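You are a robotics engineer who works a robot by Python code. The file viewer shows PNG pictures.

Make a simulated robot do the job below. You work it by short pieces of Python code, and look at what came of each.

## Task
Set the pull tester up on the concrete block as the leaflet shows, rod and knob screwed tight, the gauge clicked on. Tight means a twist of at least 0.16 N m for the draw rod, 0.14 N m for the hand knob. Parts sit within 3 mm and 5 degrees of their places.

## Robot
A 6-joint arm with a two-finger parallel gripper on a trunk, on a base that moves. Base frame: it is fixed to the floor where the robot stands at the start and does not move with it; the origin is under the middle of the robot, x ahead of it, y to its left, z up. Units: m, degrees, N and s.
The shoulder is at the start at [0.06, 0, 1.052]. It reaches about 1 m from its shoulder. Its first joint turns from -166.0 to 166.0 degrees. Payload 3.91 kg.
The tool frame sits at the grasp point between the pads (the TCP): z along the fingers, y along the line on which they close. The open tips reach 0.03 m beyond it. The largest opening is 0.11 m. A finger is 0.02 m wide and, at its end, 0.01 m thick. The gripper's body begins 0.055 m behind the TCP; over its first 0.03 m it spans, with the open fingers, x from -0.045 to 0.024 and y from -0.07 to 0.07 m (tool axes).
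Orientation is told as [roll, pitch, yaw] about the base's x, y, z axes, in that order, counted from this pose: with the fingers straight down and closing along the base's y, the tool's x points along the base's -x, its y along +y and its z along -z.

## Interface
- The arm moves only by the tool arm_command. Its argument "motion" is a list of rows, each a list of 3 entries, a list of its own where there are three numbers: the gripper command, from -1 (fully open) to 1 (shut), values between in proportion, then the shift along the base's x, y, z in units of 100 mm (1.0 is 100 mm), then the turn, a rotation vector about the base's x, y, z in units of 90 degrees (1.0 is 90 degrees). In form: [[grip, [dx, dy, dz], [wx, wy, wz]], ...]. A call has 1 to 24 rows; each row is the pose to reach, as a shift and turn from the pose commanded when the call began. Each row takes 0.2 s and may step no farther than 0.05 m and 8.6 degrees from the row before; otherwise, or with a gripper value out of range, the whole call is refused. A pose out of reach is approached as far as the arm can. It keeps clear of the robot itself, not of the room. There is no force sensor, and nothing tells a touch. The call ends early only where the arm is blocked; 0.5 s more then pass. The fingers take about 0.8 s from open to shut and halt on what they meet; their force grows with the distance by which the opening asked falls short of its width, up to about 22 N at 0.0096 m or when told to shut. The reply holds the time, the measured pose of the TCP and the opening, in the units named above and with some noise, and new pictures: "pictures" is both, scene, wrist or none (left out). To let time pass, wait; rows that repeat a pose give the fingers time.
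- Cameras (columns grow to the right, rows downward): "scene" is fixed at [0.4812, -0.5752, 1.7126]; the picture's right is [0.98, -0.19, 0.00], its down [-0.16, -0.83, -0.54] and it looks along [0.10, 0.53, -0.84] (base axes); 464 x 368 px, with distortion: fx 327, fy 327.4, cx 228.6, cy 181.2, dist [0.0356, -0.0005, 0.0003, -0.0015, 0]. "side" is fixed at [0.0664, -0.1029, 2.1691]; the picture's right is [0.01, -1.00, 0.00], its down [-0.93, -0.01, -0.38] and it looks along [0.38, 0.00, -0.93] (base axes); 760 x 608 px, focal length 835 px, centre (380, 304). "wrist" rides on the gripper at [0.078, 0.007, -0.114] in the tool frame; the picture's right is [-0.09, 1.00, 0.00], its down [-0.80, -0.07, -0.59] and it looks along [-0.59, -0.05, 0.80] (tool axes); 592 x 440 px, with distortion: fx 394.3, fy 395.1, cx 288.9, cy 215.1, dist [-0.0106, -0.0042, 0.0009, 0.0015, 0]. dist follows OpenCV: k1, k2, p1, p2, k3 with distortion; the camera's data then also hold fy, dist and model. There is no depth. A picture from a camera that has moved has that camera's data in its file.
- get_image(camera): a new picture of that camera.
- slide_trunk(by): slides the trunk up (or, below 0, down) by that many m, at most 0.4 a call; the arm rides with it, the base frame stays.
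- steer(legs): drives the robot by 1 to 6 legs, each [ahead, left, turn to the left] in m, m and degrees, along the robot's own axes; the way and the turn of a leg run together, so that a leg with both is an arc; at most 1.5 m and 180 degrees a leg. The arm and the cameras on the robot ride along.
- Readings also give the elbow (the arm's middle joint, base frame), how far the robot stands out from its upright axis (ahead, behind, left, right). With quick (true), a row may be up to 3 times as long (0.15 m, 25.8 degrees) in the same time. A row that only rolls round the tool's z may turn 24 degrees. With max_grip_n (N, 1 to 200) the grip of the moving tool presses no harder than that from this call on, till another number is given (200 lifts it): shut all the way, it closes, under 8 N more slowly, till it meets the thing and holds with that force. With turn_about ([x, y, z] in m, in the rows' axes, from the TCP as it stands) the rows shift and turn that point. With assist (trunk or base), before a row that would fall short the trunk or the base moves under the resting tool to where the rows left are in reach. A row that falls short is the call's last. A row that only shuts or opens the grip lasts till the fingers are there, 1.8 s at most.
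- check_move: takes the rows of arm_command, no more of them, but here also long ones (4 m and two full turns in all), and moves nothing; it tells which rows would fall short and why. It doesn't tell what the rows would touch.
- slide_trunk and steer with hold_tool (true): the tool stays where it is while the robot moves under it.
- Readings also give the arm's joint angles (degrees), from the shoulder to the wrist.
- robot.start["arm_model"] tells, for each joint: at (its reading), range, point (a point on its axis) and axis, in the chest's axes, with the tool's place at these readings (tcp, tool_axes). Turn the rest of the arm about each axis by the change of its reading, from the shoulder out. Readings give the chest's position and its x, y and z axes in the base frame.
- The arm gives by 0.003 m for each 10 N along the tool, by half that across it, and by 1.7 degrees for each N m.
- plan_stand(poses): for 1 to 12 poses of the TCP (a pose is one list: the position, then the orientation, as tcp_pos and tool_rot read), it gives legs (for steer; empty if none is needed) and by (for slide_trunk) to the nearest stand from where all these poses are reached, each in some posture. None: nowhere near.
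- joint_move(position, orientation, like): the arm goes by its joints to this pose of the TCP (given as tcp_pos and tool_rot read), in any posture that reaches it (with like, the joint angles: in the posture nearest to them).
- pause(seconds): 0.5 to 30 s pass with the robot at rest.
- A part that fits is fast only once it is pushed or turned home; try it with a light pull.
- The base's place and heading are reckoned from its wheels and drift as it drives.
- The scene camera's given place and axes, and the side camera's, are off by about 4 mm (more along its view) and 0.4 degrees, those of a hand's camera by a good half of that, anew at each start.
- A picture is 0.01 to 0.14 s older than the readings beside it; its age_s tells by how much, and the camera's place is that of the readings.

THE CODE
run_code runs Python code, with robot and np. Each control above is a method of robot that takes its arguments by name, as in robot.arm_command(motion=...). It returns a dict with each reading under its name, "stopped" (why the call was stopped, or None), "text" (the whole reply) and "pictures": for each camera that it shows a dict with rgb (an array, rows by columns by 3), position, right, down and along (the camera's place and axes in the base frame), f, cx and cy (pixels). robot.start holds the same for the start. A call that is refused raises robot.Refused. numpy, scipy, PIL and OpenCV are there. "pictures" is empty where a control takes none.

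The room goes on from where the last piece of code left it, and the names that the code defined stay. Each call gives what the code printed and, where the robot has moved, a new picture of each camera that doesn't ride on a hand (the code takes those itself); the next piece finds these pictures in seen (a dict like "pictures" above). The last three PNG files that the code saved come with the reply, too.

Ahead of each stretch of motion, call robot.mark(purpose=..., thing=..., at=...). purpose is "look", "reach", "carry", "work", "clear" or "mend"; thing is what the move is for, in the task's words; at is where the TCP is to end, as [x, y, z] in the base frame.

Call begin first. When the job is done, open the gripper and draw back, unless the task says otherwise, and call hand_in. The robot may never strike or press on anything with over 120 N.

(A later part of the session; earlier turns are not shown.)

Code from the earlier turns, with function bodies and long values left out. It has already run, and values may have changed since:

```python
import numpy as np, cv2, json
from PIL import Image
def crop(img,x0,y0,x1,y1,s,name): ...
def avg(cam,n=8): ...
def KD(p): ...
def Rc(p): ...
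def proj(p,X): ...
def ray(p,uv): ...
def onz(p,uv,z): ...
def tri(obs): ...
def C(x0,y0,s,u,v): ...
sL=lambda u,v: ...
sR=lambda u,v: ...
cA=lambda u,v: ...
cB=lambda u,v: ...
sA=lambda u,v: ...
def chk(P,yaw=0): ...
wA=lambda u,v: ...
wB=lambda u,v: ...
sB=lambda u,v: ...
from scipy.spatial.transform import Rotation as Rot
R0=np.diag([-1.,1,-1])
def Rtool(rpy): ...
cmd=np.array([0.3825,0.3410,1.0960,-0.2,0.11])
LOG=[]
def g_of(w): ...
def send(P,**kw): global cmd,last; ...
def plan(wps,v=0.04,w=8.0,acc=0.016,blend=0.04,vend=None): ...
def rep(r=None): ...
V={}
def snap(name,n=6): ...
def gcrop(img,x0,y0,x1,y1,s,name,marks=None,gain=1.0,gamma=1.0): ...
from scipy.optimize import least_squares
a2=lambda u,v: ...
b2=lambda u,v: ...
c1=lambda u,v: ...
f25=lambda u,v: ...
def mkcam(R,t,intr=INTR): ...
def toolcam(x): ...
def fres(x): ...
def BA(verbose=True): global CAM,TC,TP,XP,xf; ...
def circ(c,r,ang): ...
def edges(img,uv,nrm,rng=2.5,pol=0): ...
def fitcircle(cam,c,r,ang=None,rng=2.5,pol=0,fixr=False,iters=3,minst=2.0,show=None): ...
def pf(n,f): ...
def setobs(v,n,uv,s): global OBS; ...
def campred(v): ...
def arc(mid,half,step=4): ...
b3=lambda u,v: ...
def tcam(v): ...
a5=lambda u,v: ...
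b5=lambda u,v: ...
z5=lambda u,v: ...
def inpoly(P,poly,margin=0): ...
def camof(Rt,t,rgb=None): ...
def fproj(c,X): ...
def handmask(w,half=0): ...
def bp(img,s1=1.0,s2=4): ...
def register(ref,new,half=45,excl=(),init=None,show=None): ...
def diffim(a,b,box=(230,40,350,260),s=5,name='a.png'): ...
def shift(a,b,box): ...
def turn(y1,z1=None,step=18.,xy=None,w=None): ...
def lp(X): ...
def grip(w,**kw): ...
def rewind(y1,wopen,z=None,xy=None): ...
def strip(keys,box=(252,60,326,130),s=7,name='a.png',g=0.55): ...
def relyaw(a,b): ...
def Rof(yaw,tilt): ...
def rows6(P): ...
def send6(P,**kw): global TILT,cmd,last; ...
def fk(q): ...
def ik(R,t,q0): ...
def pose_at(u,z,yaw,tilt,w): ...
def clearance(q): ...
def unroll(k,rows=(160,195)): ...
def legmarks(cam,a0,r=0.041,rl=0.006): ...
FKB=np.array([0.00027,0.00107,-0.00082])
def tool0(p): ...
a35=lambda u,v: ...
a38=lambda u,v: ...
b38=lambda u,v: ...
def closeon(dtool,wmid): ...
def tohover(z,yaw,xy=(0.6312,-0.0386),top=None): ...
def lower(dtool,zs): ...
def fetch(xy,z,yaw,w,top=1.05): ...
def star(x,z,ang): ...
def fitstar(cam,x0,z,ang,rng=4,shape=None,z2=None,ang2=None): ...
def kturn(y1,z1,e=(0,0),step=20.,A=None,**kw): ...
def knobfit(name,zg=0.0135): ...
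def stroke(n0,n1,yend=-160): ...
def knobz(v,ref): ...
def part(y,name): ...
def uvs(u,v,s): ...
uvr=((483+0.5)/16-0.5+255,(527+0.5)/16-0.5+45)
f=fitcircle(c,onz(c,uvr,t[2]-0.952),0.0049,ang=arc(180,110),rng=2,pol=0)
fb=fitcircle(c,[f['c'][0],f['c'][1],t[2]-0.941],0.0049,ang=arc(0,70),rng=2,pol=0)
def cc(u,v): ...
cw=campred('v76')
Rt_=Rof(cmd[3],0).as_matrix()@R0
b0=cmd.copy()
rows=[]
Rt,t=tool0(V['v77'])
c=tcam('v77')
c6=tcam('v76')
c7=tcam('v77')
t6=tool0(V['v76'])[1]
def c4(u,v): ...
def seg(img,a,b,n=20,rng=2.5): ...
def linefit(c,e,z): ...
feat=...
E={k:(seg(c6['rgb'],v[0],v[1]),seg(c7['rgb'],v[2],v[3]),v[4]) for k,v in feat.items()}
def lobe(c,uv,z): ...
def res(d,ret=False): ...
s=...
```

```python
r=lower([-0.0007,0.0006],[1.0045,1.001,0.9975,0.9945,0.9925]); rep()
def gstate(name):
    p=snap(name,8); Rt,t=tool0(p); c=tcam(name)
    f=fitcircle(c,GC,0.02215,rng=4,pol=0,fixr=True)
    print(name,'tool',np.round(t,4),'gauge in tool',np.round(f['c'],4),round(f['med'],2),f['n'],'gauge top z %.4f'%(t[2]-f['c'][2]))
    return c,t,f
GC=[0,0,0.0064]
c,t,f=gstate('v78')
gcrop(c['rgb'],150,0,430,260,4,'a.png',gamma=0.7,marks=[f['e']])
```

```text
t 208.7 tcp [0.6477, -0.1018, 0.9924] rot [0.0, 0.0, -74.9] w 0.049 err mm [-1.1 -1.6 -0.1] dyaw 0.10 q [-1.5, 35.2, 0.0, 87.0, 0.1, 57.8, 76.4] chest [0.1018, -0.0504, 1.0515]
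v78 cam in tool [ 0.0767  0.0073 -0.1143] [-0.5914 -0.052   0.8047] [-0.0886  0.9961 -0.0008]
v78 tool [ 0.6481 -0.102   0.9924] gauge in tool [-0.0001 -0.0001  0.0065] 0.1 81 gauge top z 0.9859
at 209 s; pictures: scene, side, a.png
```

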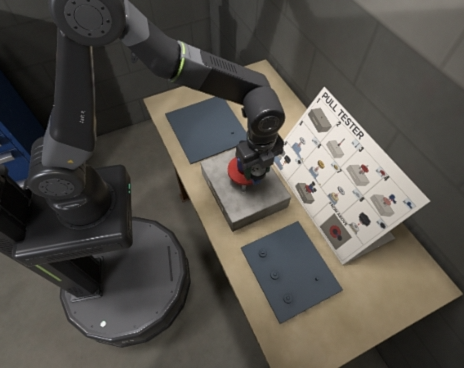

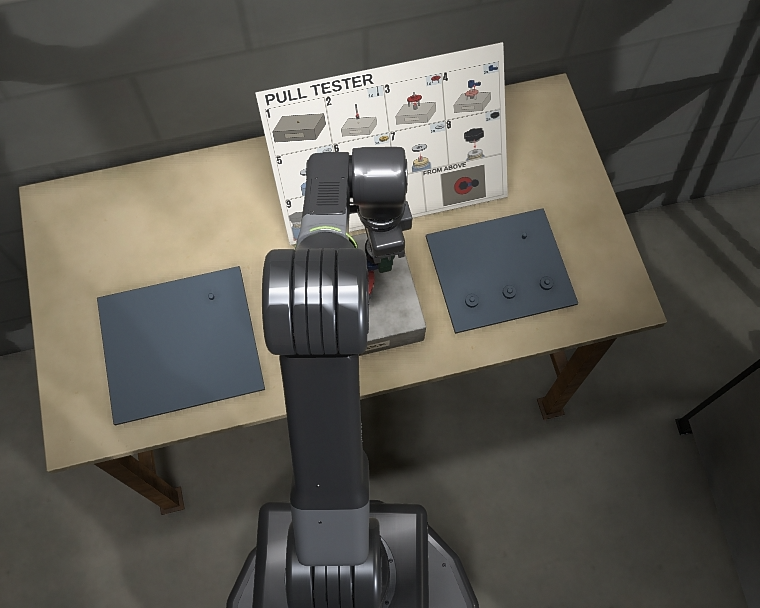

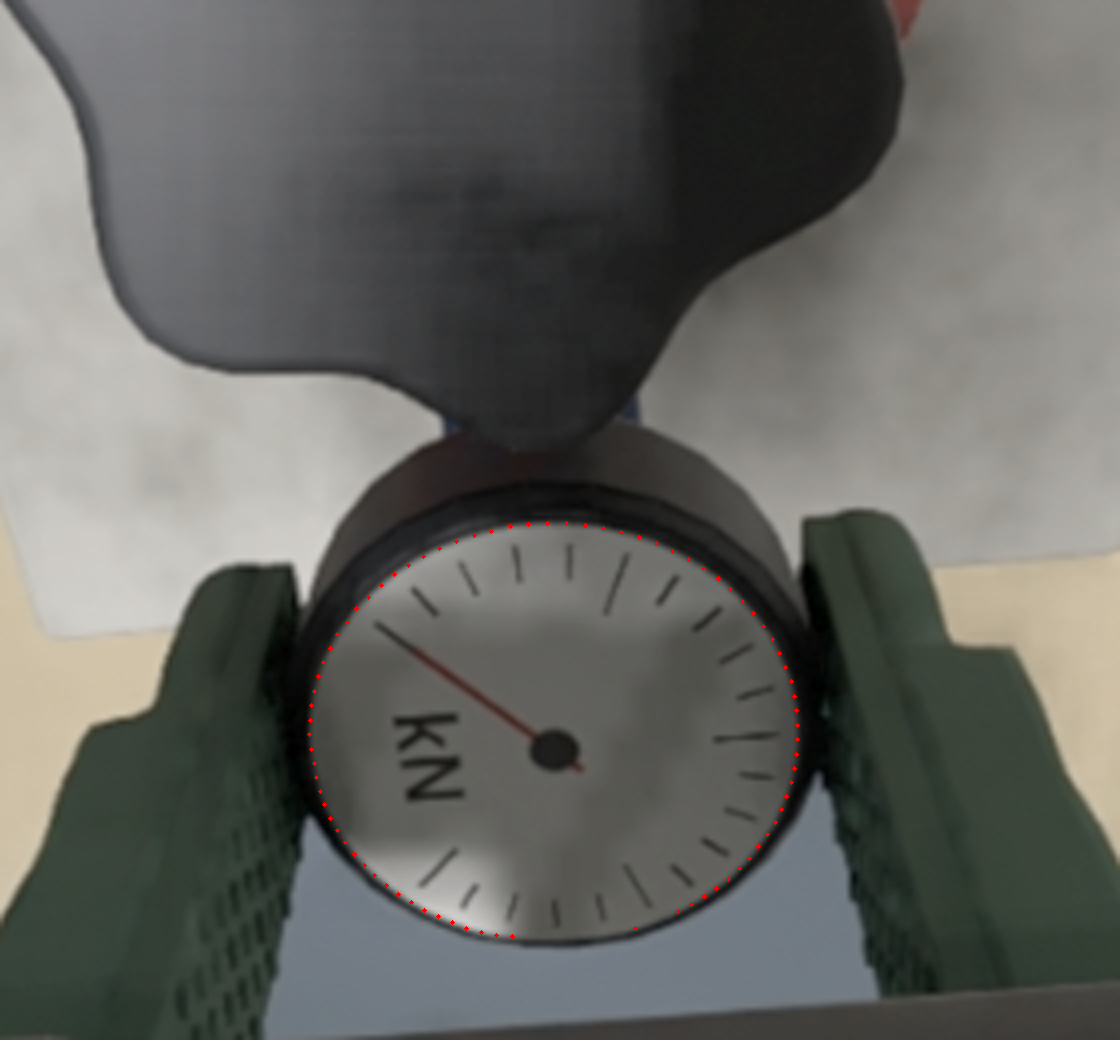

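```python
from scipy.interpolate import splprep, splev
# knob outline as a reference for the hand's true motion
ko=np.array([(15,18),(60,78),(84,140),(92,210),(108,280),(145,335),(215,369),(300,373),(375,380),(425,404)]),np.array([(650,375),(680,322),(720,275),(790,235),(855,190),(895,135),(902,85),(893,42)])
def outline(img,pts,n):
    tck,_=splprep(pts.T.astype(float),s=0,k=3); s=np.linspace(0,1,n); P=np.array(splev(s,tck)).T; D=np.array(splev(s,tck,der=1)).T; D/=np.linalg.norm(D,axis=1)[:,None]
    uv=np.array([c4(*q) for q in P]); nn=np.c_[D[:,1],-D[:,0]]
    e,st=edges(img,uv,nn,2.0,0); return e[st>3],nn[st>3]
c8=tcam('v78'); t8=tool0(V['v78'])[1]
oo=[outline(c8['rgb'],k,45) for k in ko]; KE=np.vstack([o[0] for o in oo]); KN=np.vstack([o[1] for o in oo]); KX=onz(c8,KE,t8[2]-1.004)
def track(name,d0):
    c=tcam(name); d=np.array(d0,float)
    for rng in (5,2.5,1.8):
        uv=proj(c,KX-d); e,st=edges(c['rgb'],uv,KN,rng,0); ok=(st>3)&(uv[:,1]>2)
        s=least_squares(lambda x:((proj(c,KX[ok]-x)-e[ok])*KN[ok]).sum(1),d,x_scale=1e-3,loss='cauchy',f_scale=0.4,diff_step=None,jac=lambda x:np.array([(((proj(c,KX[ok]-x-h)-proj(c,KX[ok]-x+h)))*KN[ok]).sum(1)/2e-5 for h in np.eye(3)*1e-5]).T); d=s.x
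    print('hand moved (tool axes) mm',np.round(d*1000,2),'med',round(np.median(np.abs(s.fun)),2),ok.sum()); return d,e[ok]
track('v78',[0,0,0]); track('v77',[0.0007,-0.0006,-0.015])
robot.mark(purpose='work',thing='gauge',at=[0.6483,-0.1018,0.986])
r=lower([0,0],[0.990,0.9875,0.985,0.9825,0.9805]); rep()
c,t,f=gstate('v79'); d,e=track('v79',[0,0,t8[2]-t[2]])
print('gauge sank mm',(d[2]+f['c'][2]-0.0065)*1000)
gcrop(c['rgb'],150,0,430,260,4,'a.png',gamma=0.7,marks=[f['e'],e])
```

```text
hand moved (tool axes) mm [0. 0. 0.] med 0.0 90
hand moved (tool axes) mm [  0.72  -0.43 -15.68] med 0.1 83
t 209.9 tcp [0.6486, -0.1022, 0.9873] rot [0.1, 0.0, -74.9] w 0.049 err mm [-0.2 -2.   6.8] dyaw 0.10 q [-1.5, 35.7, 0.0, 87.2, 0.0, 56.9, 76.4] chest [0.1005, -0.0507, 1.0517]
v79 cam in tool [ 0.0764  0.007  -0.1134] [-0.5919 -0.0543  0.8041] [-0.0918  0.9959 -0.0003]
v79 tool [ 0.649  -0.1025  0.987 ] gauge in tool [-0.0006 -0.0001  0.0068] 0.1 83 gauge top z 0.9802
hand moved (tool axes) mm [-0.15 -0.22  5.27] med 0.09 90
gauge sank mm 5.576195204157711
at 210 s; pictures: scene, side, a.png
```

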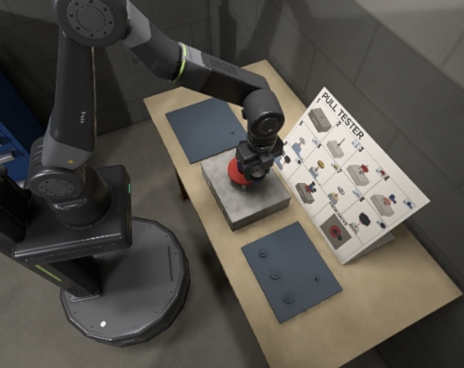

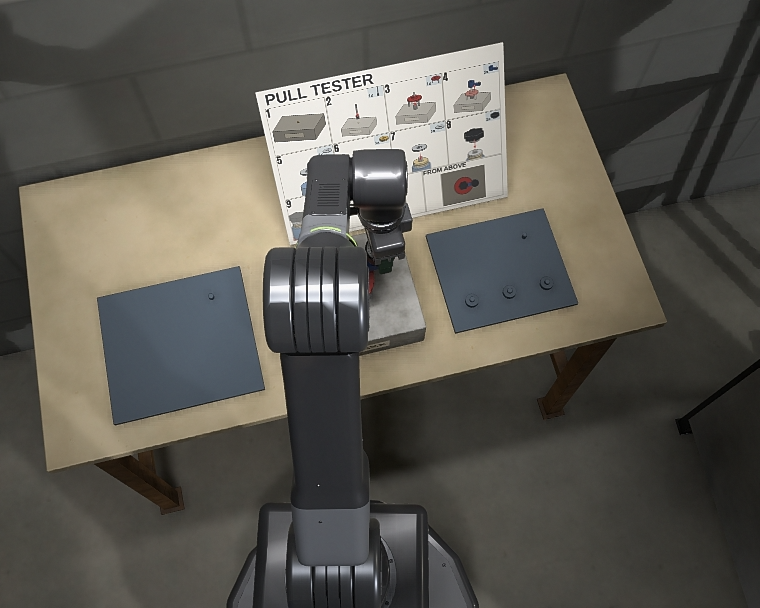

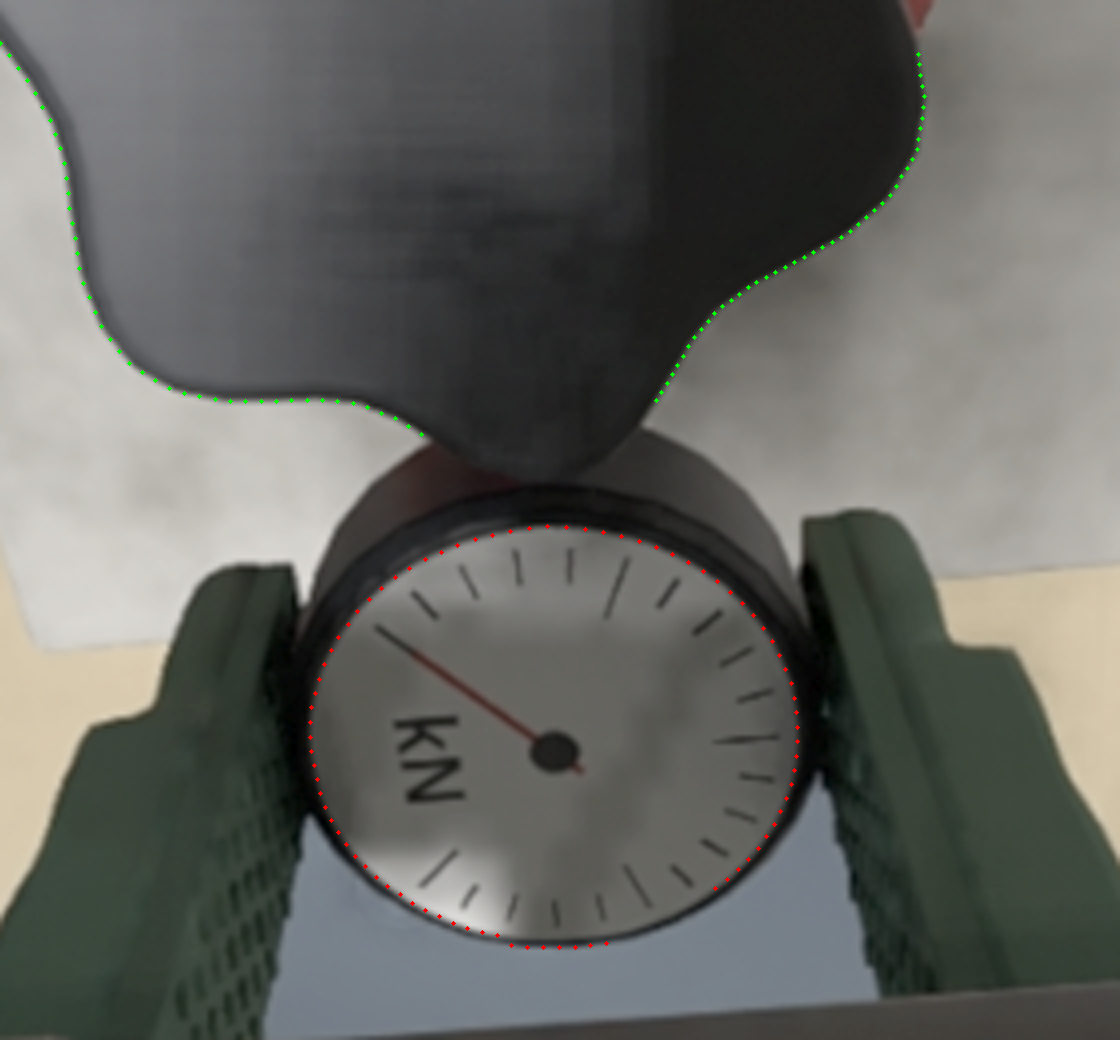

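```python
robot.mark(purpose='work',thing='gauge',at=[0.6483,-0.1018,0.9895])
r=lower([0,0],[0.9845,0.988,0.9900]); rep()
c,t,f=gstate('v80'); d,e=track('v80',[0,0,0.0045])
print('gauge sank mm',(d[2]+f['c'][2]-0.0065)*1000)
gcrop(c['rgb'],150,0,430,260,4,'a.png',gamma=0.7,marks=[f['e'],e])
```

```text
t 210.7 tcp [0.6484, -0.1018, 0.9889] rot [-0.1, -0.3, -74.9] w 0.049 err mm [-0.4 -1.6 -1.1] dyaw 0.10 q [-1.8, 35.5, 0.0, 87.3, -0.5, 57.1, 76.9] chest [0.1018, -0.0503, 1.0526]
v80 cam in tool [ 0.0775  0.0058 -0.1143] [-0.5936 -0.0525  0.803 ] [-0.09    0.996  -0.0014]
v80 tool [ 0.6482 -0.1017  0.989 ] gauge in tool [-0.0003 -0.0001  0.0066] 0.1 78 gauge top z 0.9824
hand moved (tool axes) mm [0.6  0.14 4.13] med 0.1 90
gauge sank mm 4.227656200398978
at 211 s; pictures: scene, side, a.png
```

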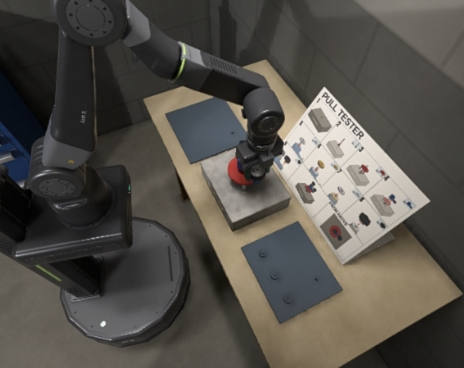

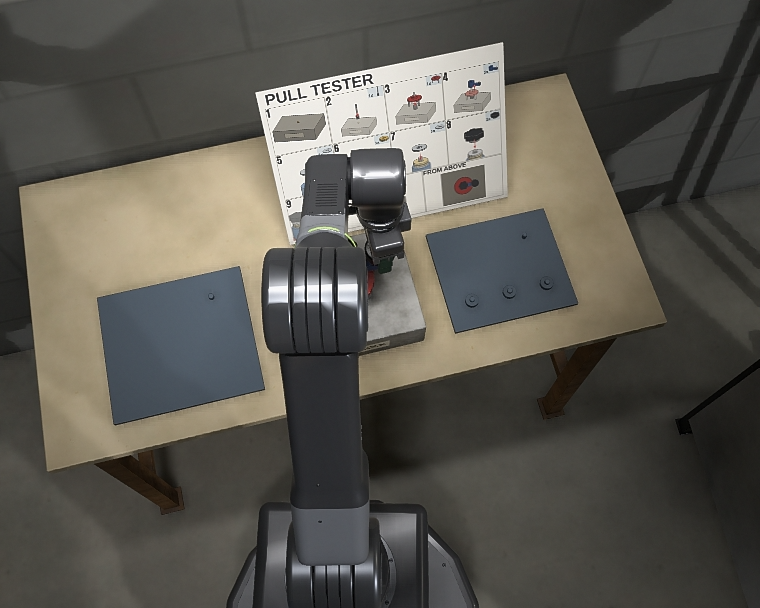

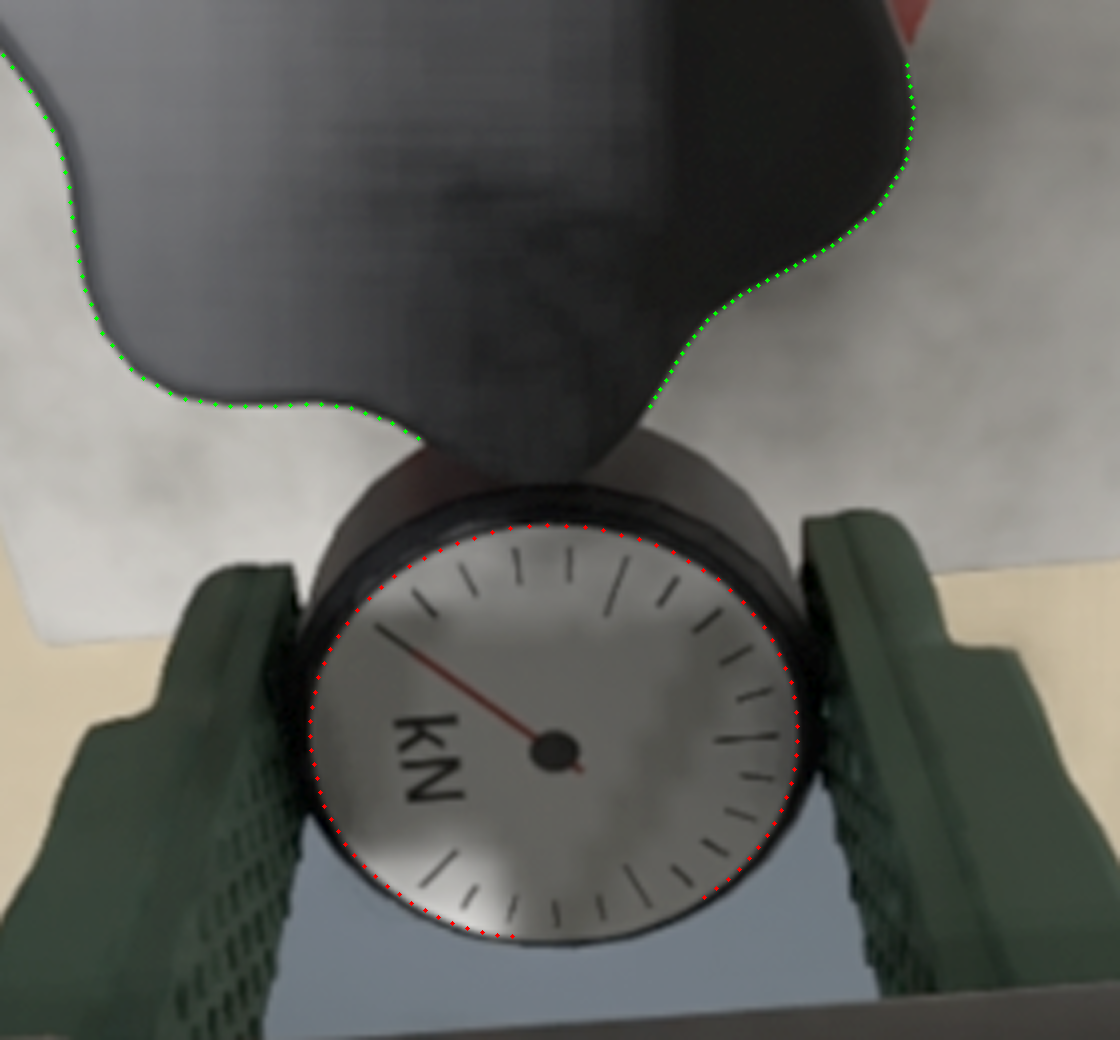

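```python
r=lower([0,0],[0.9925]); rep()
c,t,f=gstate('v81'); d,e=track('v81',[0.0006,0,0.0035])
print('gauge sank mm',(d[2]+f['c'][2]-0.0065)*1000)
gcrop(c['rgb'],150,0,430,260,4,'a.png',gamma=0.7,marks=[f['e'],e])
```

```text
t 211.3 tcp [0.649, -0.101, 0.9906] rot [0.0, -0.3, -75.0] w 0.049 err mm [ 0.2 -0.8 -1.9] dyaw 0.00 q [-1.7, 35.3, 0.0, 87.2, -0.3, 57.3, 76.8] chest [0.102, -0.0502, 1.0528]
v81 cam in tool [ 0.0765  0.0055 -0.1133] [-0.5924 -0.0518  0.804 ] [-0.0876  0.9961 -0.0003]
v81 tool [ 0.6486 -0.1016  0.9905] gauge in tool [ 0.0001 -0.0001  0.0062] 0.18 84 gauge top z 0.9843
hand moved (tool axes) mm [0.48 0.37 2.82] med 0.09 90
gauge sank mm 2.4942278058112275
at 211 s; pictures: scene, side, a.png
```

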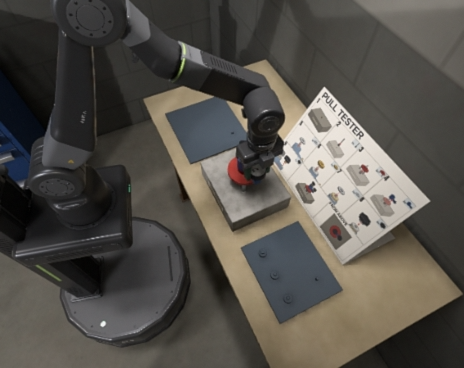

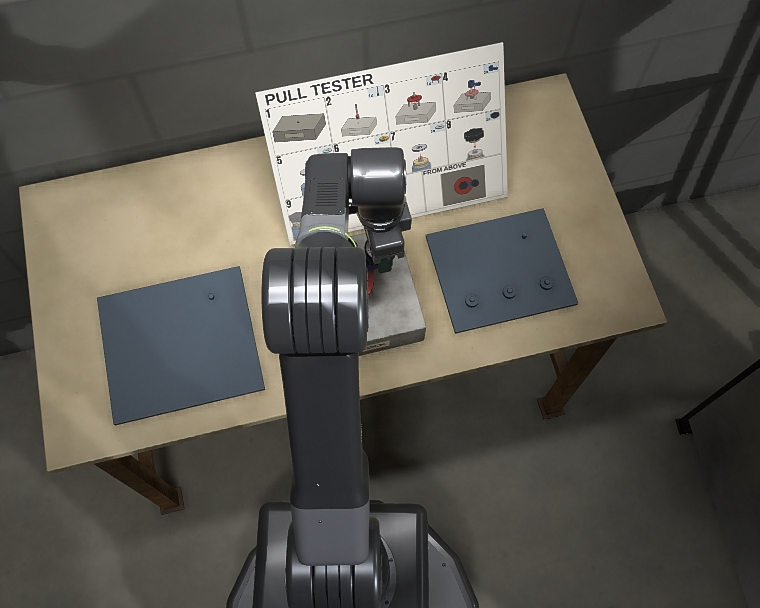

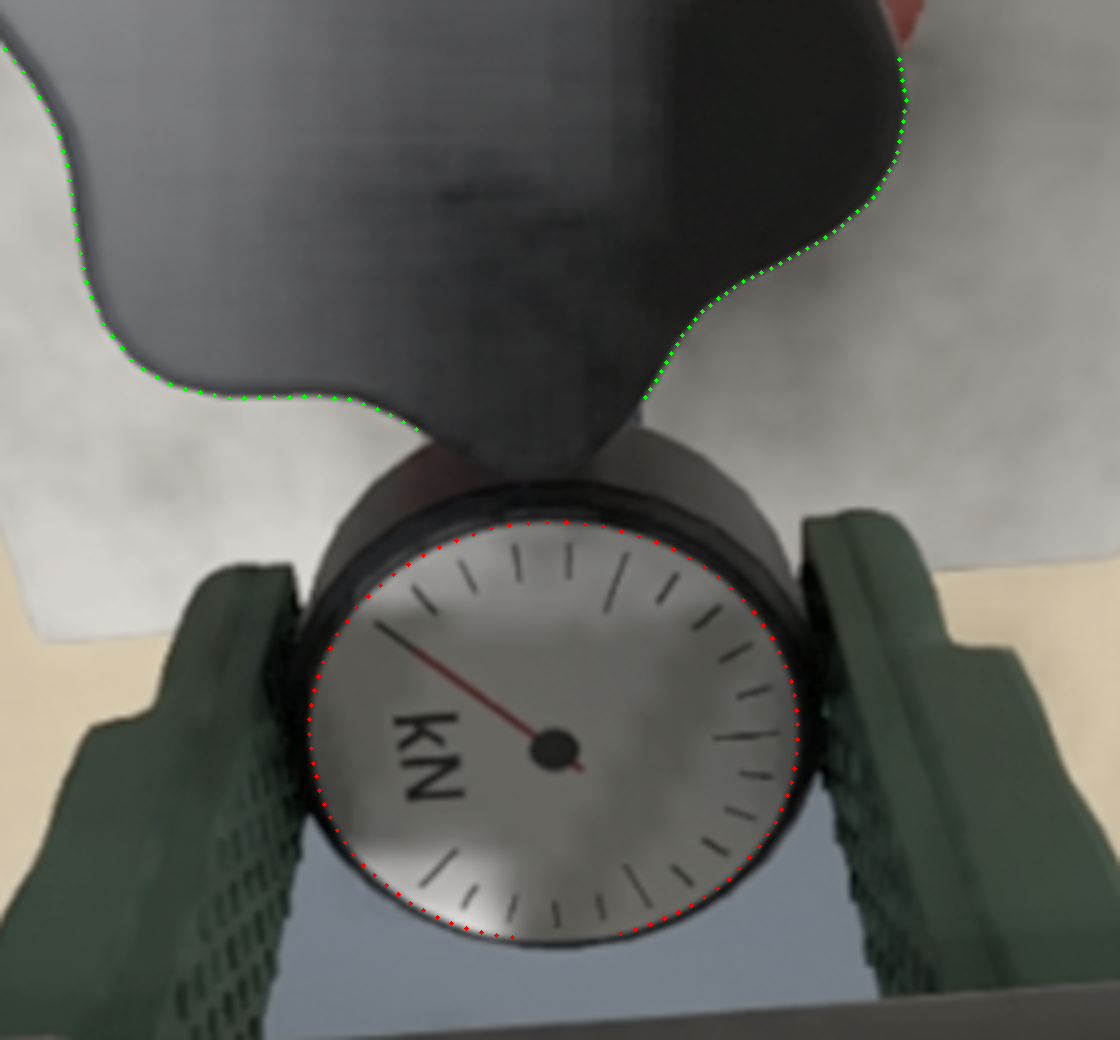

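```python
def hp(im):
    g=im.astype(np.float32).mean(2); g=np.log(g+10); return cv2.GaussianBlur(g,(0,0),0.7)-cv2.GaussianBlur(g,(0,0),3.0)
from scipy.ndimage import map_coordinates
ref=hp(V['v78']['rgb']); c8=tcam('v78')
gx,gy=np.meshgrid(np.arange(-0.0235,0.0236,0.0004),np.arange(-0.0235,0.0236,0.0004)); m=np.hypot(gx,gy)<0.0232
DP=np.c_[gx[m],gy[m],np.zeros(m.sum())]; G0=np.array([-0.0001,-0.0001,0.0065])
uv=proj(c8,DP+G0); I0=map_coordinates(ref,[uv[:,1],uv[:,0]],order=3)
def dialpose(name):
    im=hp(V[name]['rgb'])
    def rs(x):
        uv=proj(c8,Rot.from_rotvec(np.radians(x[3:6])).apply(DP)+G0+x[:3]/1000); return map_coordinates(im,[uv[:,1],uv[:,0]],order=1)*x[6]-I0
    x=np.r_[np.zeros(6),1.0]
    for it in range(12):
        r0=rs(x); J=np.array([(rs(x+h)-rs(x-h))/0.1 for h in np.eye(7)*0.05]).T; w=1/np.sqrt(1+(r0/0.03)**2)
        x=x-np.linalg.lstsq(J*w[:,None],r0*w,rcond=None)[0]
    return x
for n in ('v75','v77','v79','v80','v81'): print(n,np.round(dialpose(n),2))
# block edges as the fixed reference
bl=[((3,505),(35,615)),((60,637),(150,632)),((945,566),(1110,553))]
for n in ('v78','v79','v80','v81'):
    c=tcam(n); o=[]
    for a,b in bl:
        e=seg(c['rgb'],a,b,20,5); o.append(np.round(np.median(e,0),2))
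    print(n,o,V[n]['r']['joint angles'],V[n]['r']['chest position'])
```

```text
v75 [ 0.03  0.   -0.06  0.   -0.16 -0.01  1.19]
v77 [-0.02 -0.    0.04  0.02 -0.08 -0.    1.03]
v79 [-0.22  0.    0.01  0.05  0.89  0.04  1.05]
v80 [-0.15  0.01  0.02  0.14  0.35 -0.01  1.04]
v81 [ 0.01  0.    0.09  0.08 -0.56 -0.08  1.04]
v78 [array([155.24, 139.37]), array([175.83, 157.35]), array([406.57, 140.43])] [-1.5, 35.2, 0.0, 87.0, 0.1, 57.8, 76.4] [0.1018, -0.0504, 1.0515]
v79 [array([151.69, 140.41]), array([175.98, 160.2 ]), array([406.76, 142.84])] [-1.5, 35.7, 0.0, 87.2, 0.0, 56.9, 76.4] [0.1005, -0.0507, 1.0517]
v80 [array([153.08, 140.  ]), array([175.9, 158.7]), array([406.66, 141.58])] [-1.8, 35.5, 0.0, 87.3, -0.5, 57.1, 76.9] [0.1018, -0.0503, 1.0526]
v81 [array([153.46, 139.89]), array([175.88, 158.35]), array([406.63, 141.14])] [-1.7, 35.3, 0.0, 87.2, -0.3, 57.3, 76.8] [0.102, -0.0502, 1.0528]
at 211 s; pictures: none, as the robot has not moved
```

```python
psA=avg('side',24); pcA=avg('scene',24)
r=lower([0,0],[0.9895,0.9872]); rep()
c,t,f=gstate('v82'); d,e=track('v82',[0.0003,0,0.0045]); print(np.round(dialpose('v82'),2))
psB=avg('side',24); pcB=avg('scene',24)
def sbs(A,B,x0,y0,x1,y1,s,name,gamma=0.6):
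    a=A['rgb'][y0:y1,x0:x1].astype(float); b=B['rgb'][y0:y1,x0:x1].astype(float); b*=a.mean()/b.mean()
    dd=np.clip(128+(a-b)*4,0,255)
    im=np.hstack([255*(a/255)**gamma,255*(np.clip(b,0,255)/255)**gamma,dd]).astype(np.uint8)
    Image.fromarray(cv2.resize(im,None,fx=s,fy=s,interpolation=cv2.INTER_CUBIC)).save(name)
sbs(psA,psB,358,235,408,300,9,'a.png'); sbs(pcA,pcB,222,140,278,200,9,'b.png')
```

```text
t 212.0 tcp [0.6493, -0.102, 0.9884] rot [-0.1, 0.2, -74.8] w 0.049 err mm [ 0.5 -1.8  1.2] dyaw 0.20 q [-1.5, 35.8, 0.0, 86.8, 0.2, 57.5, 76.1] chest [0.1014, -0.0505, 1.053]
v82 cam in tool [ 0.0776  0.0067 -0.1136] [-0.5914 -0.0506  0.8048] [-0.0875  0.9962 -0.0014]
v82 tool [ 0.6496 -0.1018  0.9881] gauge in tool [-0.0002 -0.0001  0.0065] 0.1 80 gauge top z 0.9816
hand moved (tool axes) mm [-0.62  0.85  4.03] med 0.1 90
[-0.06  0.01  0.02  0.15  0.16 -0.19  1.05]
at 212 s; pictures: scene, side, a.png, b.png
```

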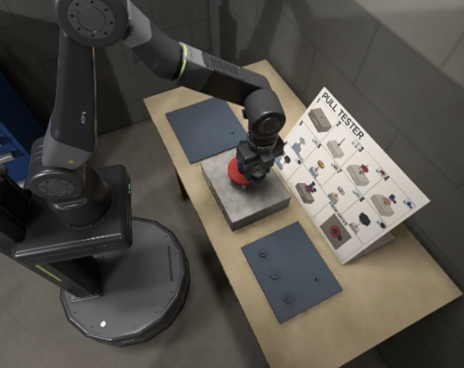

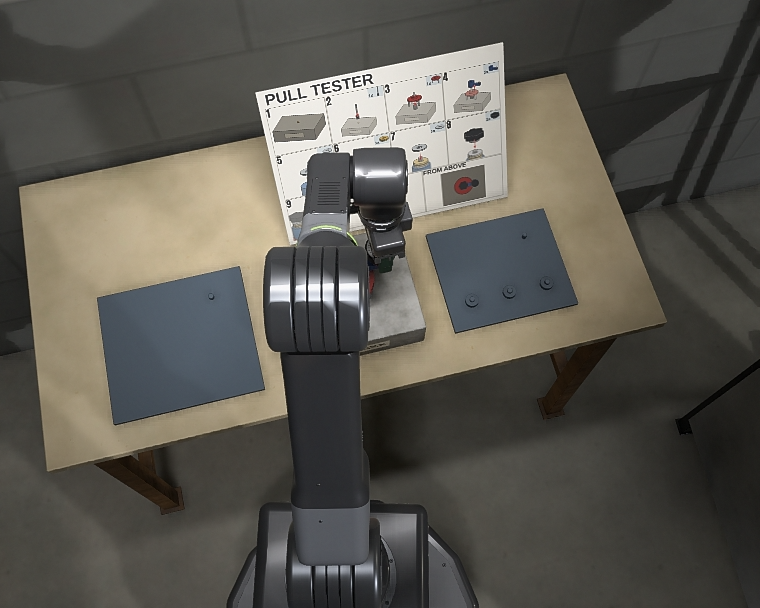

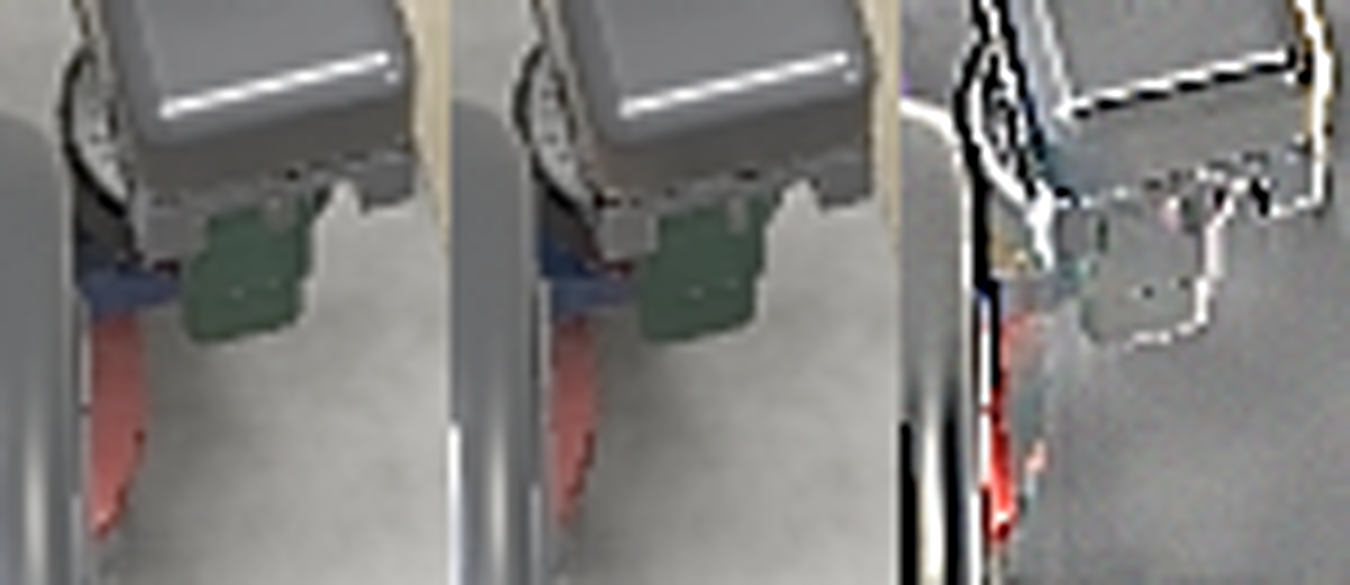

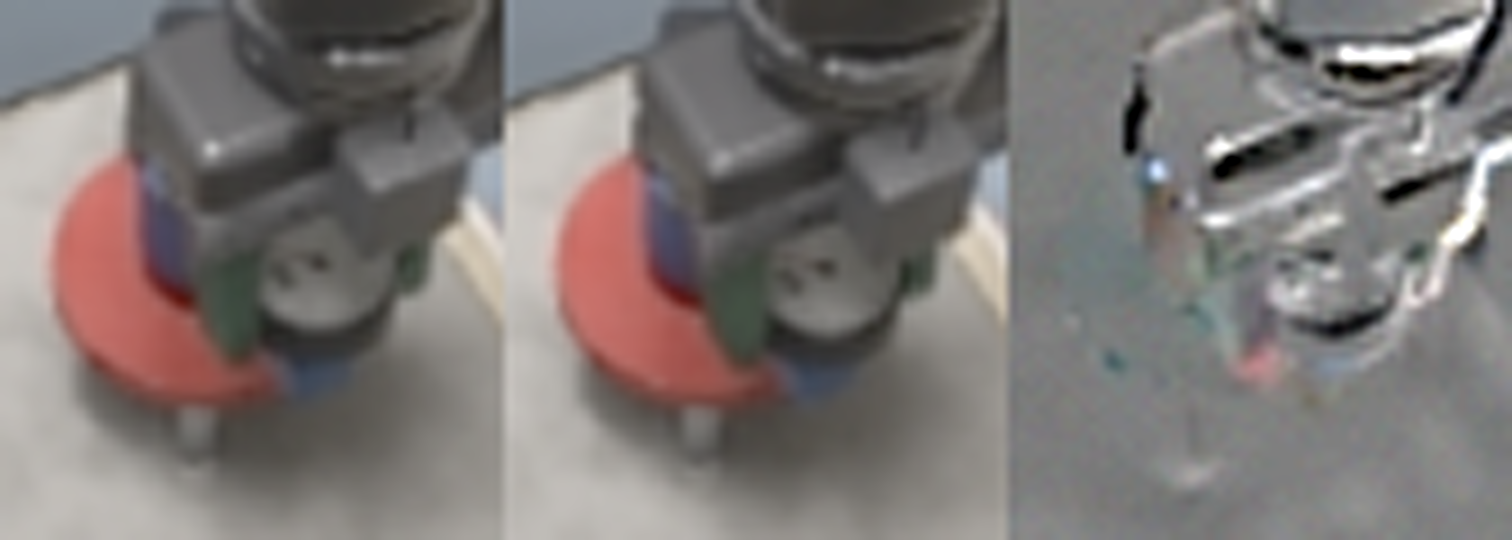

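```python
prev=None
for i,(cm,rr) in enumerate(LOG):
    z=0.5*rr['tcp_pos'][2]+0.5*(fk(rr['joint angles'])[1]+FKB)[2]
    if prev is not None and abs(cm[2]-prev[2])>1e-4 and (i>len(LOG)-14 or cm[2]-prev[2]>0):
        print(i,rr['time_s'],'cmd',np.round(cm,4),'dz cmd %.1f'%((cm[2]-prev[2])*1000),'err %.1f'%((z-cm[2])*1000),'chest z',rr['chest position'][2])
    prev=cm
```

```text
3 14.9 cmd [  0.6327  -0.0386   1.022  165.       0.    ] dz cmd 133.0 err -0.1 chest z 1.0515
30 65.3 cmd [  0.6313  -0.0393   0.9576 -14.       0.    ] dz cmd 8.0 err -2.2 chest z 1.0522
35 77.4 cmd [  0.524    0.1935   0.925  -46.5      0.072 ] dz cmd 42.0 err 1.4 chest z 1.0523
39 87.3 cmd [  0.6315  -0.0398   1.046  -13.5      0.    ] dz cmd 168.0 err -0.5 chest z 1.0527
46 104.6 cmd [  0.6314  -0.039    1.046  -91.7      0.    ] dz cmd 213.0 err 1.5 chest z 1.0516
53 117.0 cmd [  0.6312  -0.0386   1.026  -45.       0.    ] dz cmd 202.5 err 0.5 chest z 1.0522
58 128.0 cmd [  0.6308  -0.0389   1.0295 -45.       0.    ] dz cmd 203.7 err 1.8 chest z 1.0526
62 136.9 cmd [  0.6747  -0.3991   0.8243 -25.       0.    ] dz cmd 0.5 err -0.1 chest z 1.0522
63 141.6 cmd [ 0.6306 -0.0393  1.026  -3.      0.    ] dz cmd 201.7 err 0.4 chest z 1.0525
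69 154.6 cmd [  0.6309  -0.039    1.0395 175.       0.    ] dz cmd 214.0 err 1.4 chest z 1.0521
84 193.8 cmd [  0.6315  -0.0399   1.0195 -55.       0.    ] dz cmd -0.2 err 0.4 chest z 1.0518
85 194.8 cmd [  0.6313  -0.04     1.0193 -90.       0.    ] dz cmd -0.1 err 0.5 chest z 1.0519
87 200.0 cmd [  0.7682  -0.3648   0.872  -75.       0.072 ] dz cmd -147.3 err 0.6 chest z 1.0521
88 201.1 cmd [  0.7673  -0.366    0.8318 -75.       0.062 ] dz cmd -40.2 err 0.6 chest z 1.0521
90 206.3 cmd [  0.6532  -0.1194   1.022  -75.       0.    ] dz cmd 190.2 err -0.5 chest z 1.0515
91 207.4 cmd [  0.648   -0.0997   1.0065 -75.       0.    ] dz cmd -15.5 err 2.0 chest z 1.0515
92 208.7 cmd [  0.6488  -0.1002   0.9925 -75.       0.    ] dz cmd -14.0 err -0.2 chest z 1.0515
93 209.9 cmd [  0.6488  -0.1002   0.9805 -75.       0.    ] dz cmd -12.0 err 6.7 chest z 1.0517
94 210.7 cmd [  0.6488  -0.1002   0.99   -75.       0.    ] dz cmd 9.5 err -1.1 chest z 1.0526
95 211.3 cmd [  0.6488  -0.1002   0.9925 -75.       0.    ] dz cmd 2.5 err -1.8 chest z 1.0528
96 212.0 cmd [  0.6488  -0.1002   0.9872 -75.       0.    ] dz cmd -5.3 err 1.0 chest z 1.053
at 212 s; pictures: none, as the robot has not moved
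```

```python
robot.mark(purpose='clear',thing='gauge',at=[0.60,0.05,1.16])
r=grip(0.072); rep()
c,t,f=gstate('v83'); d,e=track('v83',[-0.0003,0.0005,0.0045]); print('gauge sank mm',(d[2]+f['c'][2]-0.0065)*1000)
P=plan([[cmd[0],cmd[1],1.10,-75,0.08],[0.60,0.05,1.16,-75,0.10]],v=0.04,w=8.3,acc=0.014,blend=[0.045],vend=0.012)
print(np.round(P,3))
r=send(P); rep()
p=snap('v84',10); ps=avg('side',16); pc=avg('scene',16)
gcrop(p['rgb'],170,20,410,260,4,'a.png',gamma=0.75)
gcrop(ps['rgb'],295,215,415,335,8,'b.png',gamma=0.75)
gcrop(pc['rgb'],205,120,295,215,10,'c.png',gamma=0.75)
```

```text
t 213.0 tcp [0.6499, -0.1023, 0.9878] rot [-0.1, 0.2, -74.8] w 0.0721 err mm [ 1.1 -2.1  0.6] dyaw 0.20 q [-1.5, 35.8, 0.0, 86.8, 0.2, 57.4, 76.1] chest [0.1016, -0.0503, 1.0529]
v83 cam in tool [ 0.0772  0.0065 -0.113 ] [-0.5922 -0.0521  0.8041] [-0.0887  0.9961 -0.0006]
v83 tool [ 0.65   -0.1021  0.9876] gauge in tool [-0.0005 -0.0004  0.0056] 0.01 80 gauge top z 0.9820
hand moved (tool axes) mm [-0.31  1.22  4.9 ] med 0.11 90
gauge sank mm 4.021821719829225
[[  0.649  -0.1     1.001 -75.      0.073]
 [  0.649  -0.1     1.029 -75.      0.075]
 [  0.648  -0.099   1.068 -75.      0.078]
 [  0.643  -0.082   1.102 -75.      0.082]
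 [  0.632  -0.049   1.121 -75.      0.087]
 [  0.621  -0.013   1.135 -75.      0.092]
 [  0.61    0.018   1.147 -75.      0.096]
 [  0.603   0.039   1.156 -75.      0.099]
 [  0.6     0.05    1.16  -75.      0.1  ]]
t 215.8 tcp [0.5981, 0.053, 1.1609] rot [-0.4, -0.1, -74.9] w 0.1029 err mm [-1.9  3.   0.9] dyaw 0.10 q [-21.4, 19.7, 0.0, 79.4, -0.1, 81.1, 96.3] chest [0.1009, -0.0482, 1.0511]
v84 cam in tool [ 0.0761  0.0069 -0.1143] [-0.5925 -0.0493  0.8041] [-0.0876  0.9962 -0.0036]
at 216 s; pictures: scene, side, a.png, b.png, c.png
```

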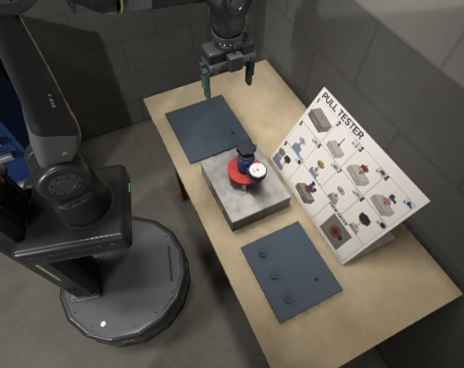

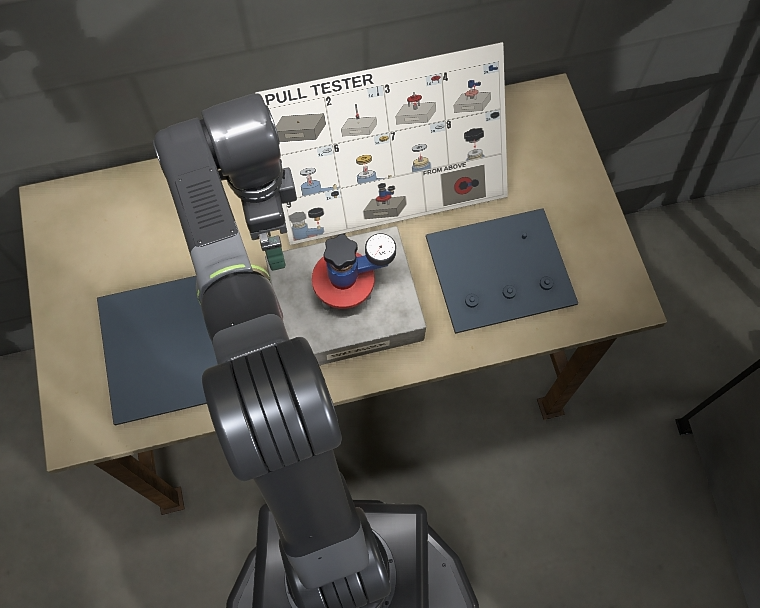

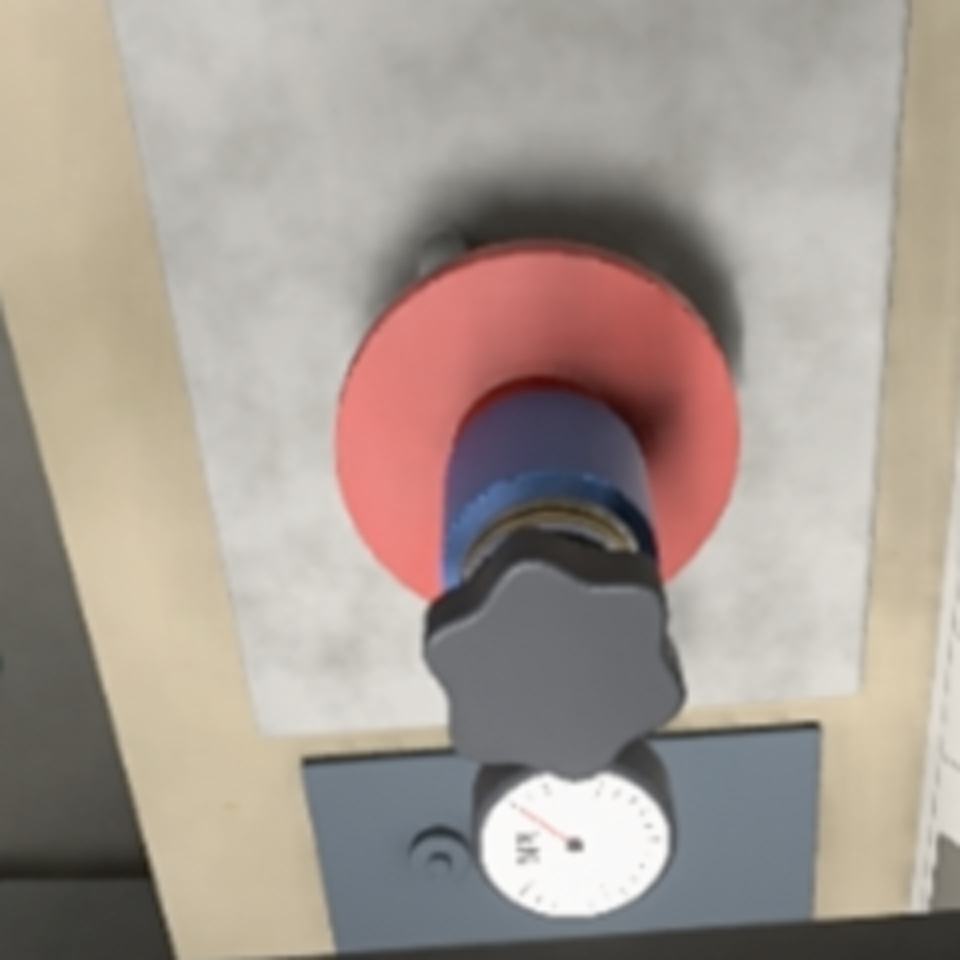

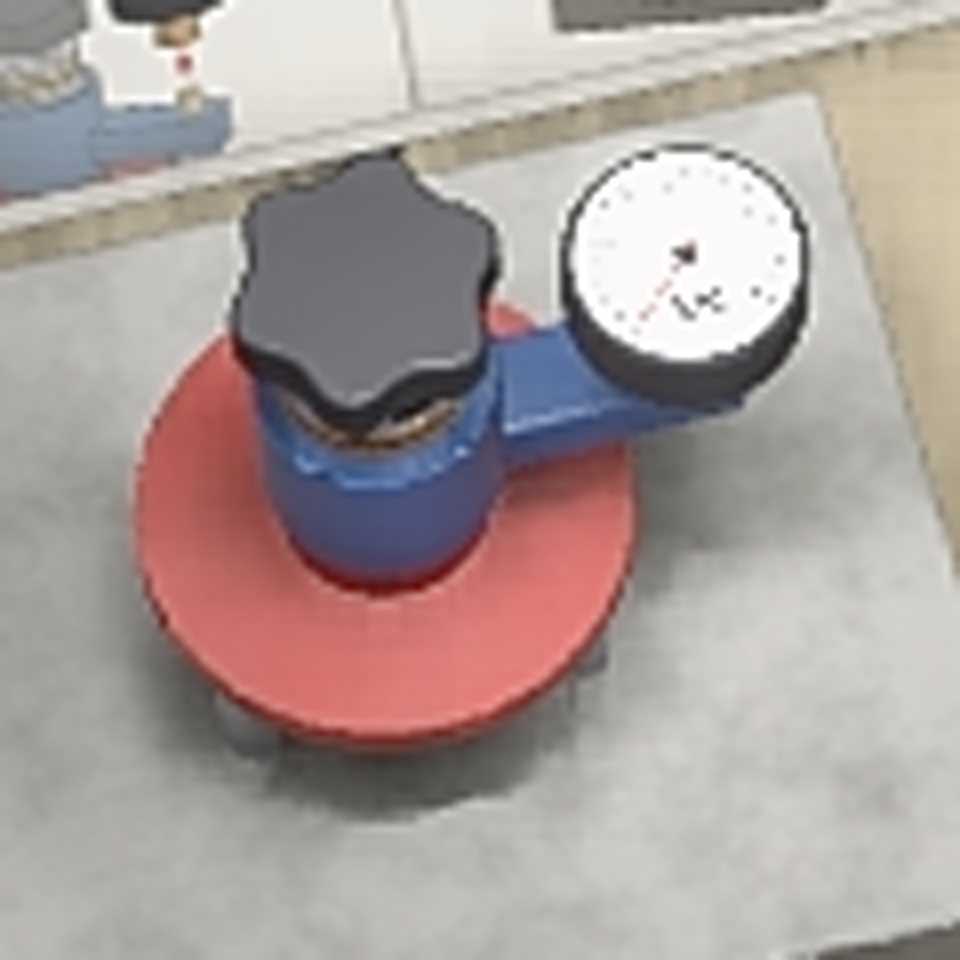

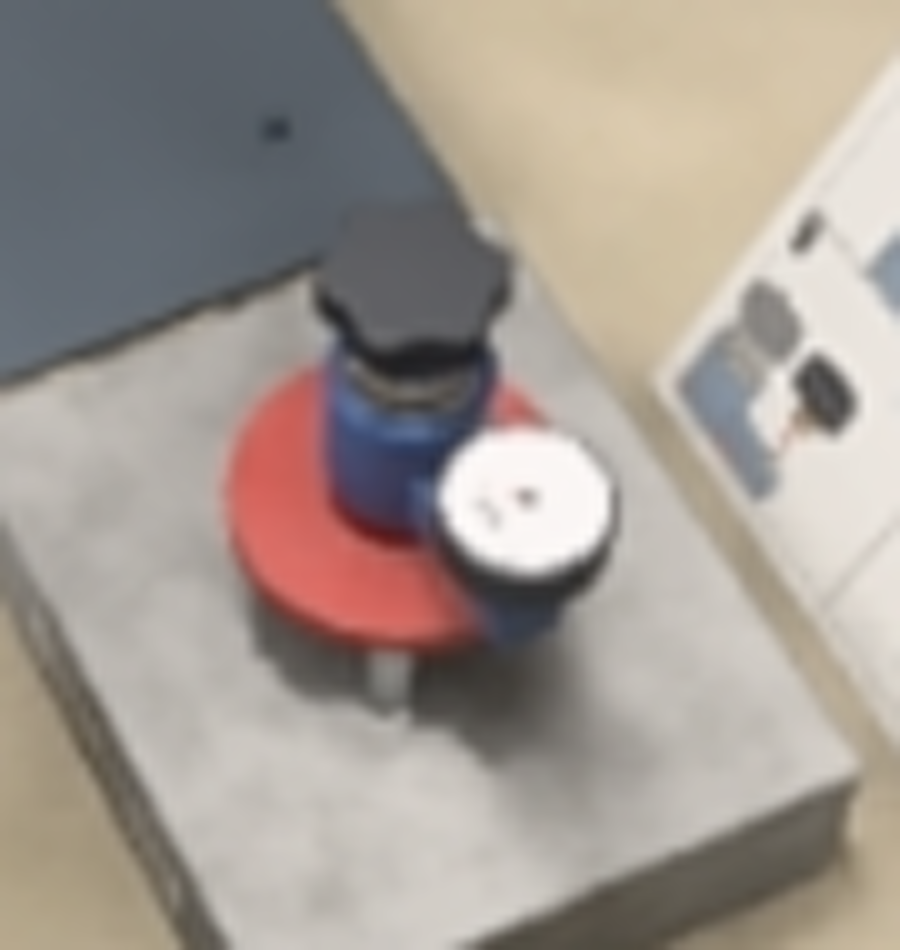

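```python
cw=campred('v84')
def uvc(u,v,x0,y0,s): return ((u+0.5)/s-0.5+x0,(v+0.5)/s-0.5+y0)
Gt,e=tri([(cw,uvc(575,845,170,20,4)),(CAM['side'],uvc(685,253,295,215,8)),(CAM['scene'],uvc(527,497,205,120,10))]); print('gauge',np.round(Gt,4),e)
Kt,e=tri([(cw,uvc(555,672,170,20,4)),(CAM['side'],uvc(367,276,295,215,8)),(CAM['scene'],uvc(412,275,205,120,10))]); print('knob',np.round(Kt,4),e)
print('arm heading',np.degrees(np.arctan2(*(Gt-Kt)[1::-1])),'dist',np.linalg.norm((Gt-Kt)[:2]))
for a,b in (('b_farleft','b_farright'),('b_nearleft','b_nearright')):
    dd=XP[b]-XP[a]; print('block edge',np.degrees(np.arctan2(dd[1],dd[0])))
print('block centre',np.mean([XP[k] for k in ('b_farleft','b_farright','b_nearleft','b_nearright')],0),'stud',XP['stud'])
cs=dict(CAM['side']); cs['rgb']=ps['rgb']
for nm,cam in (('wrist',cw),('side',cs)):
    f=fitcircle(cam,[0.6313,-0.0405,0.907],0.052,ang=arc(150,70),rng=4); print(nm,'bridge',np.round(f['c'],4),round(f['r'],4),f['med'],f['n'])
gcrop(ps['rgb'],250,35,520,250,5,'a.png',gamma=1.0)
```

```text
gauge [ 0.6491 -0.1016  0.9831] [array([0.21, 0.44]), array([-0.32,  0.2 ]), array([0.03, 0.09])]
knob [ 0.6309 -0.0401  1.007 ] [array([0.23, 0.99]), array([-0.54,  0.71]), array([0.27, 0.01])]
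arm heading -73.43654409872734 dist 0.06416123186667291
block edge -75.39243547080756
block edge -75.16232109494713
block centre [ 0.63100112 -0.04059671  0.8470395 ] stud [ 0.63089511 -0.04040565  0.86131553]
wrist bridge [ 0.6294 -0.0387  0.907 ] 0.0511 0.09689239054816885 36
side bridge [ 0.6291 -0.0407  0.907 ] 0.0516 0.09686232040865808 36
at 216 s; pictures: a.png
```

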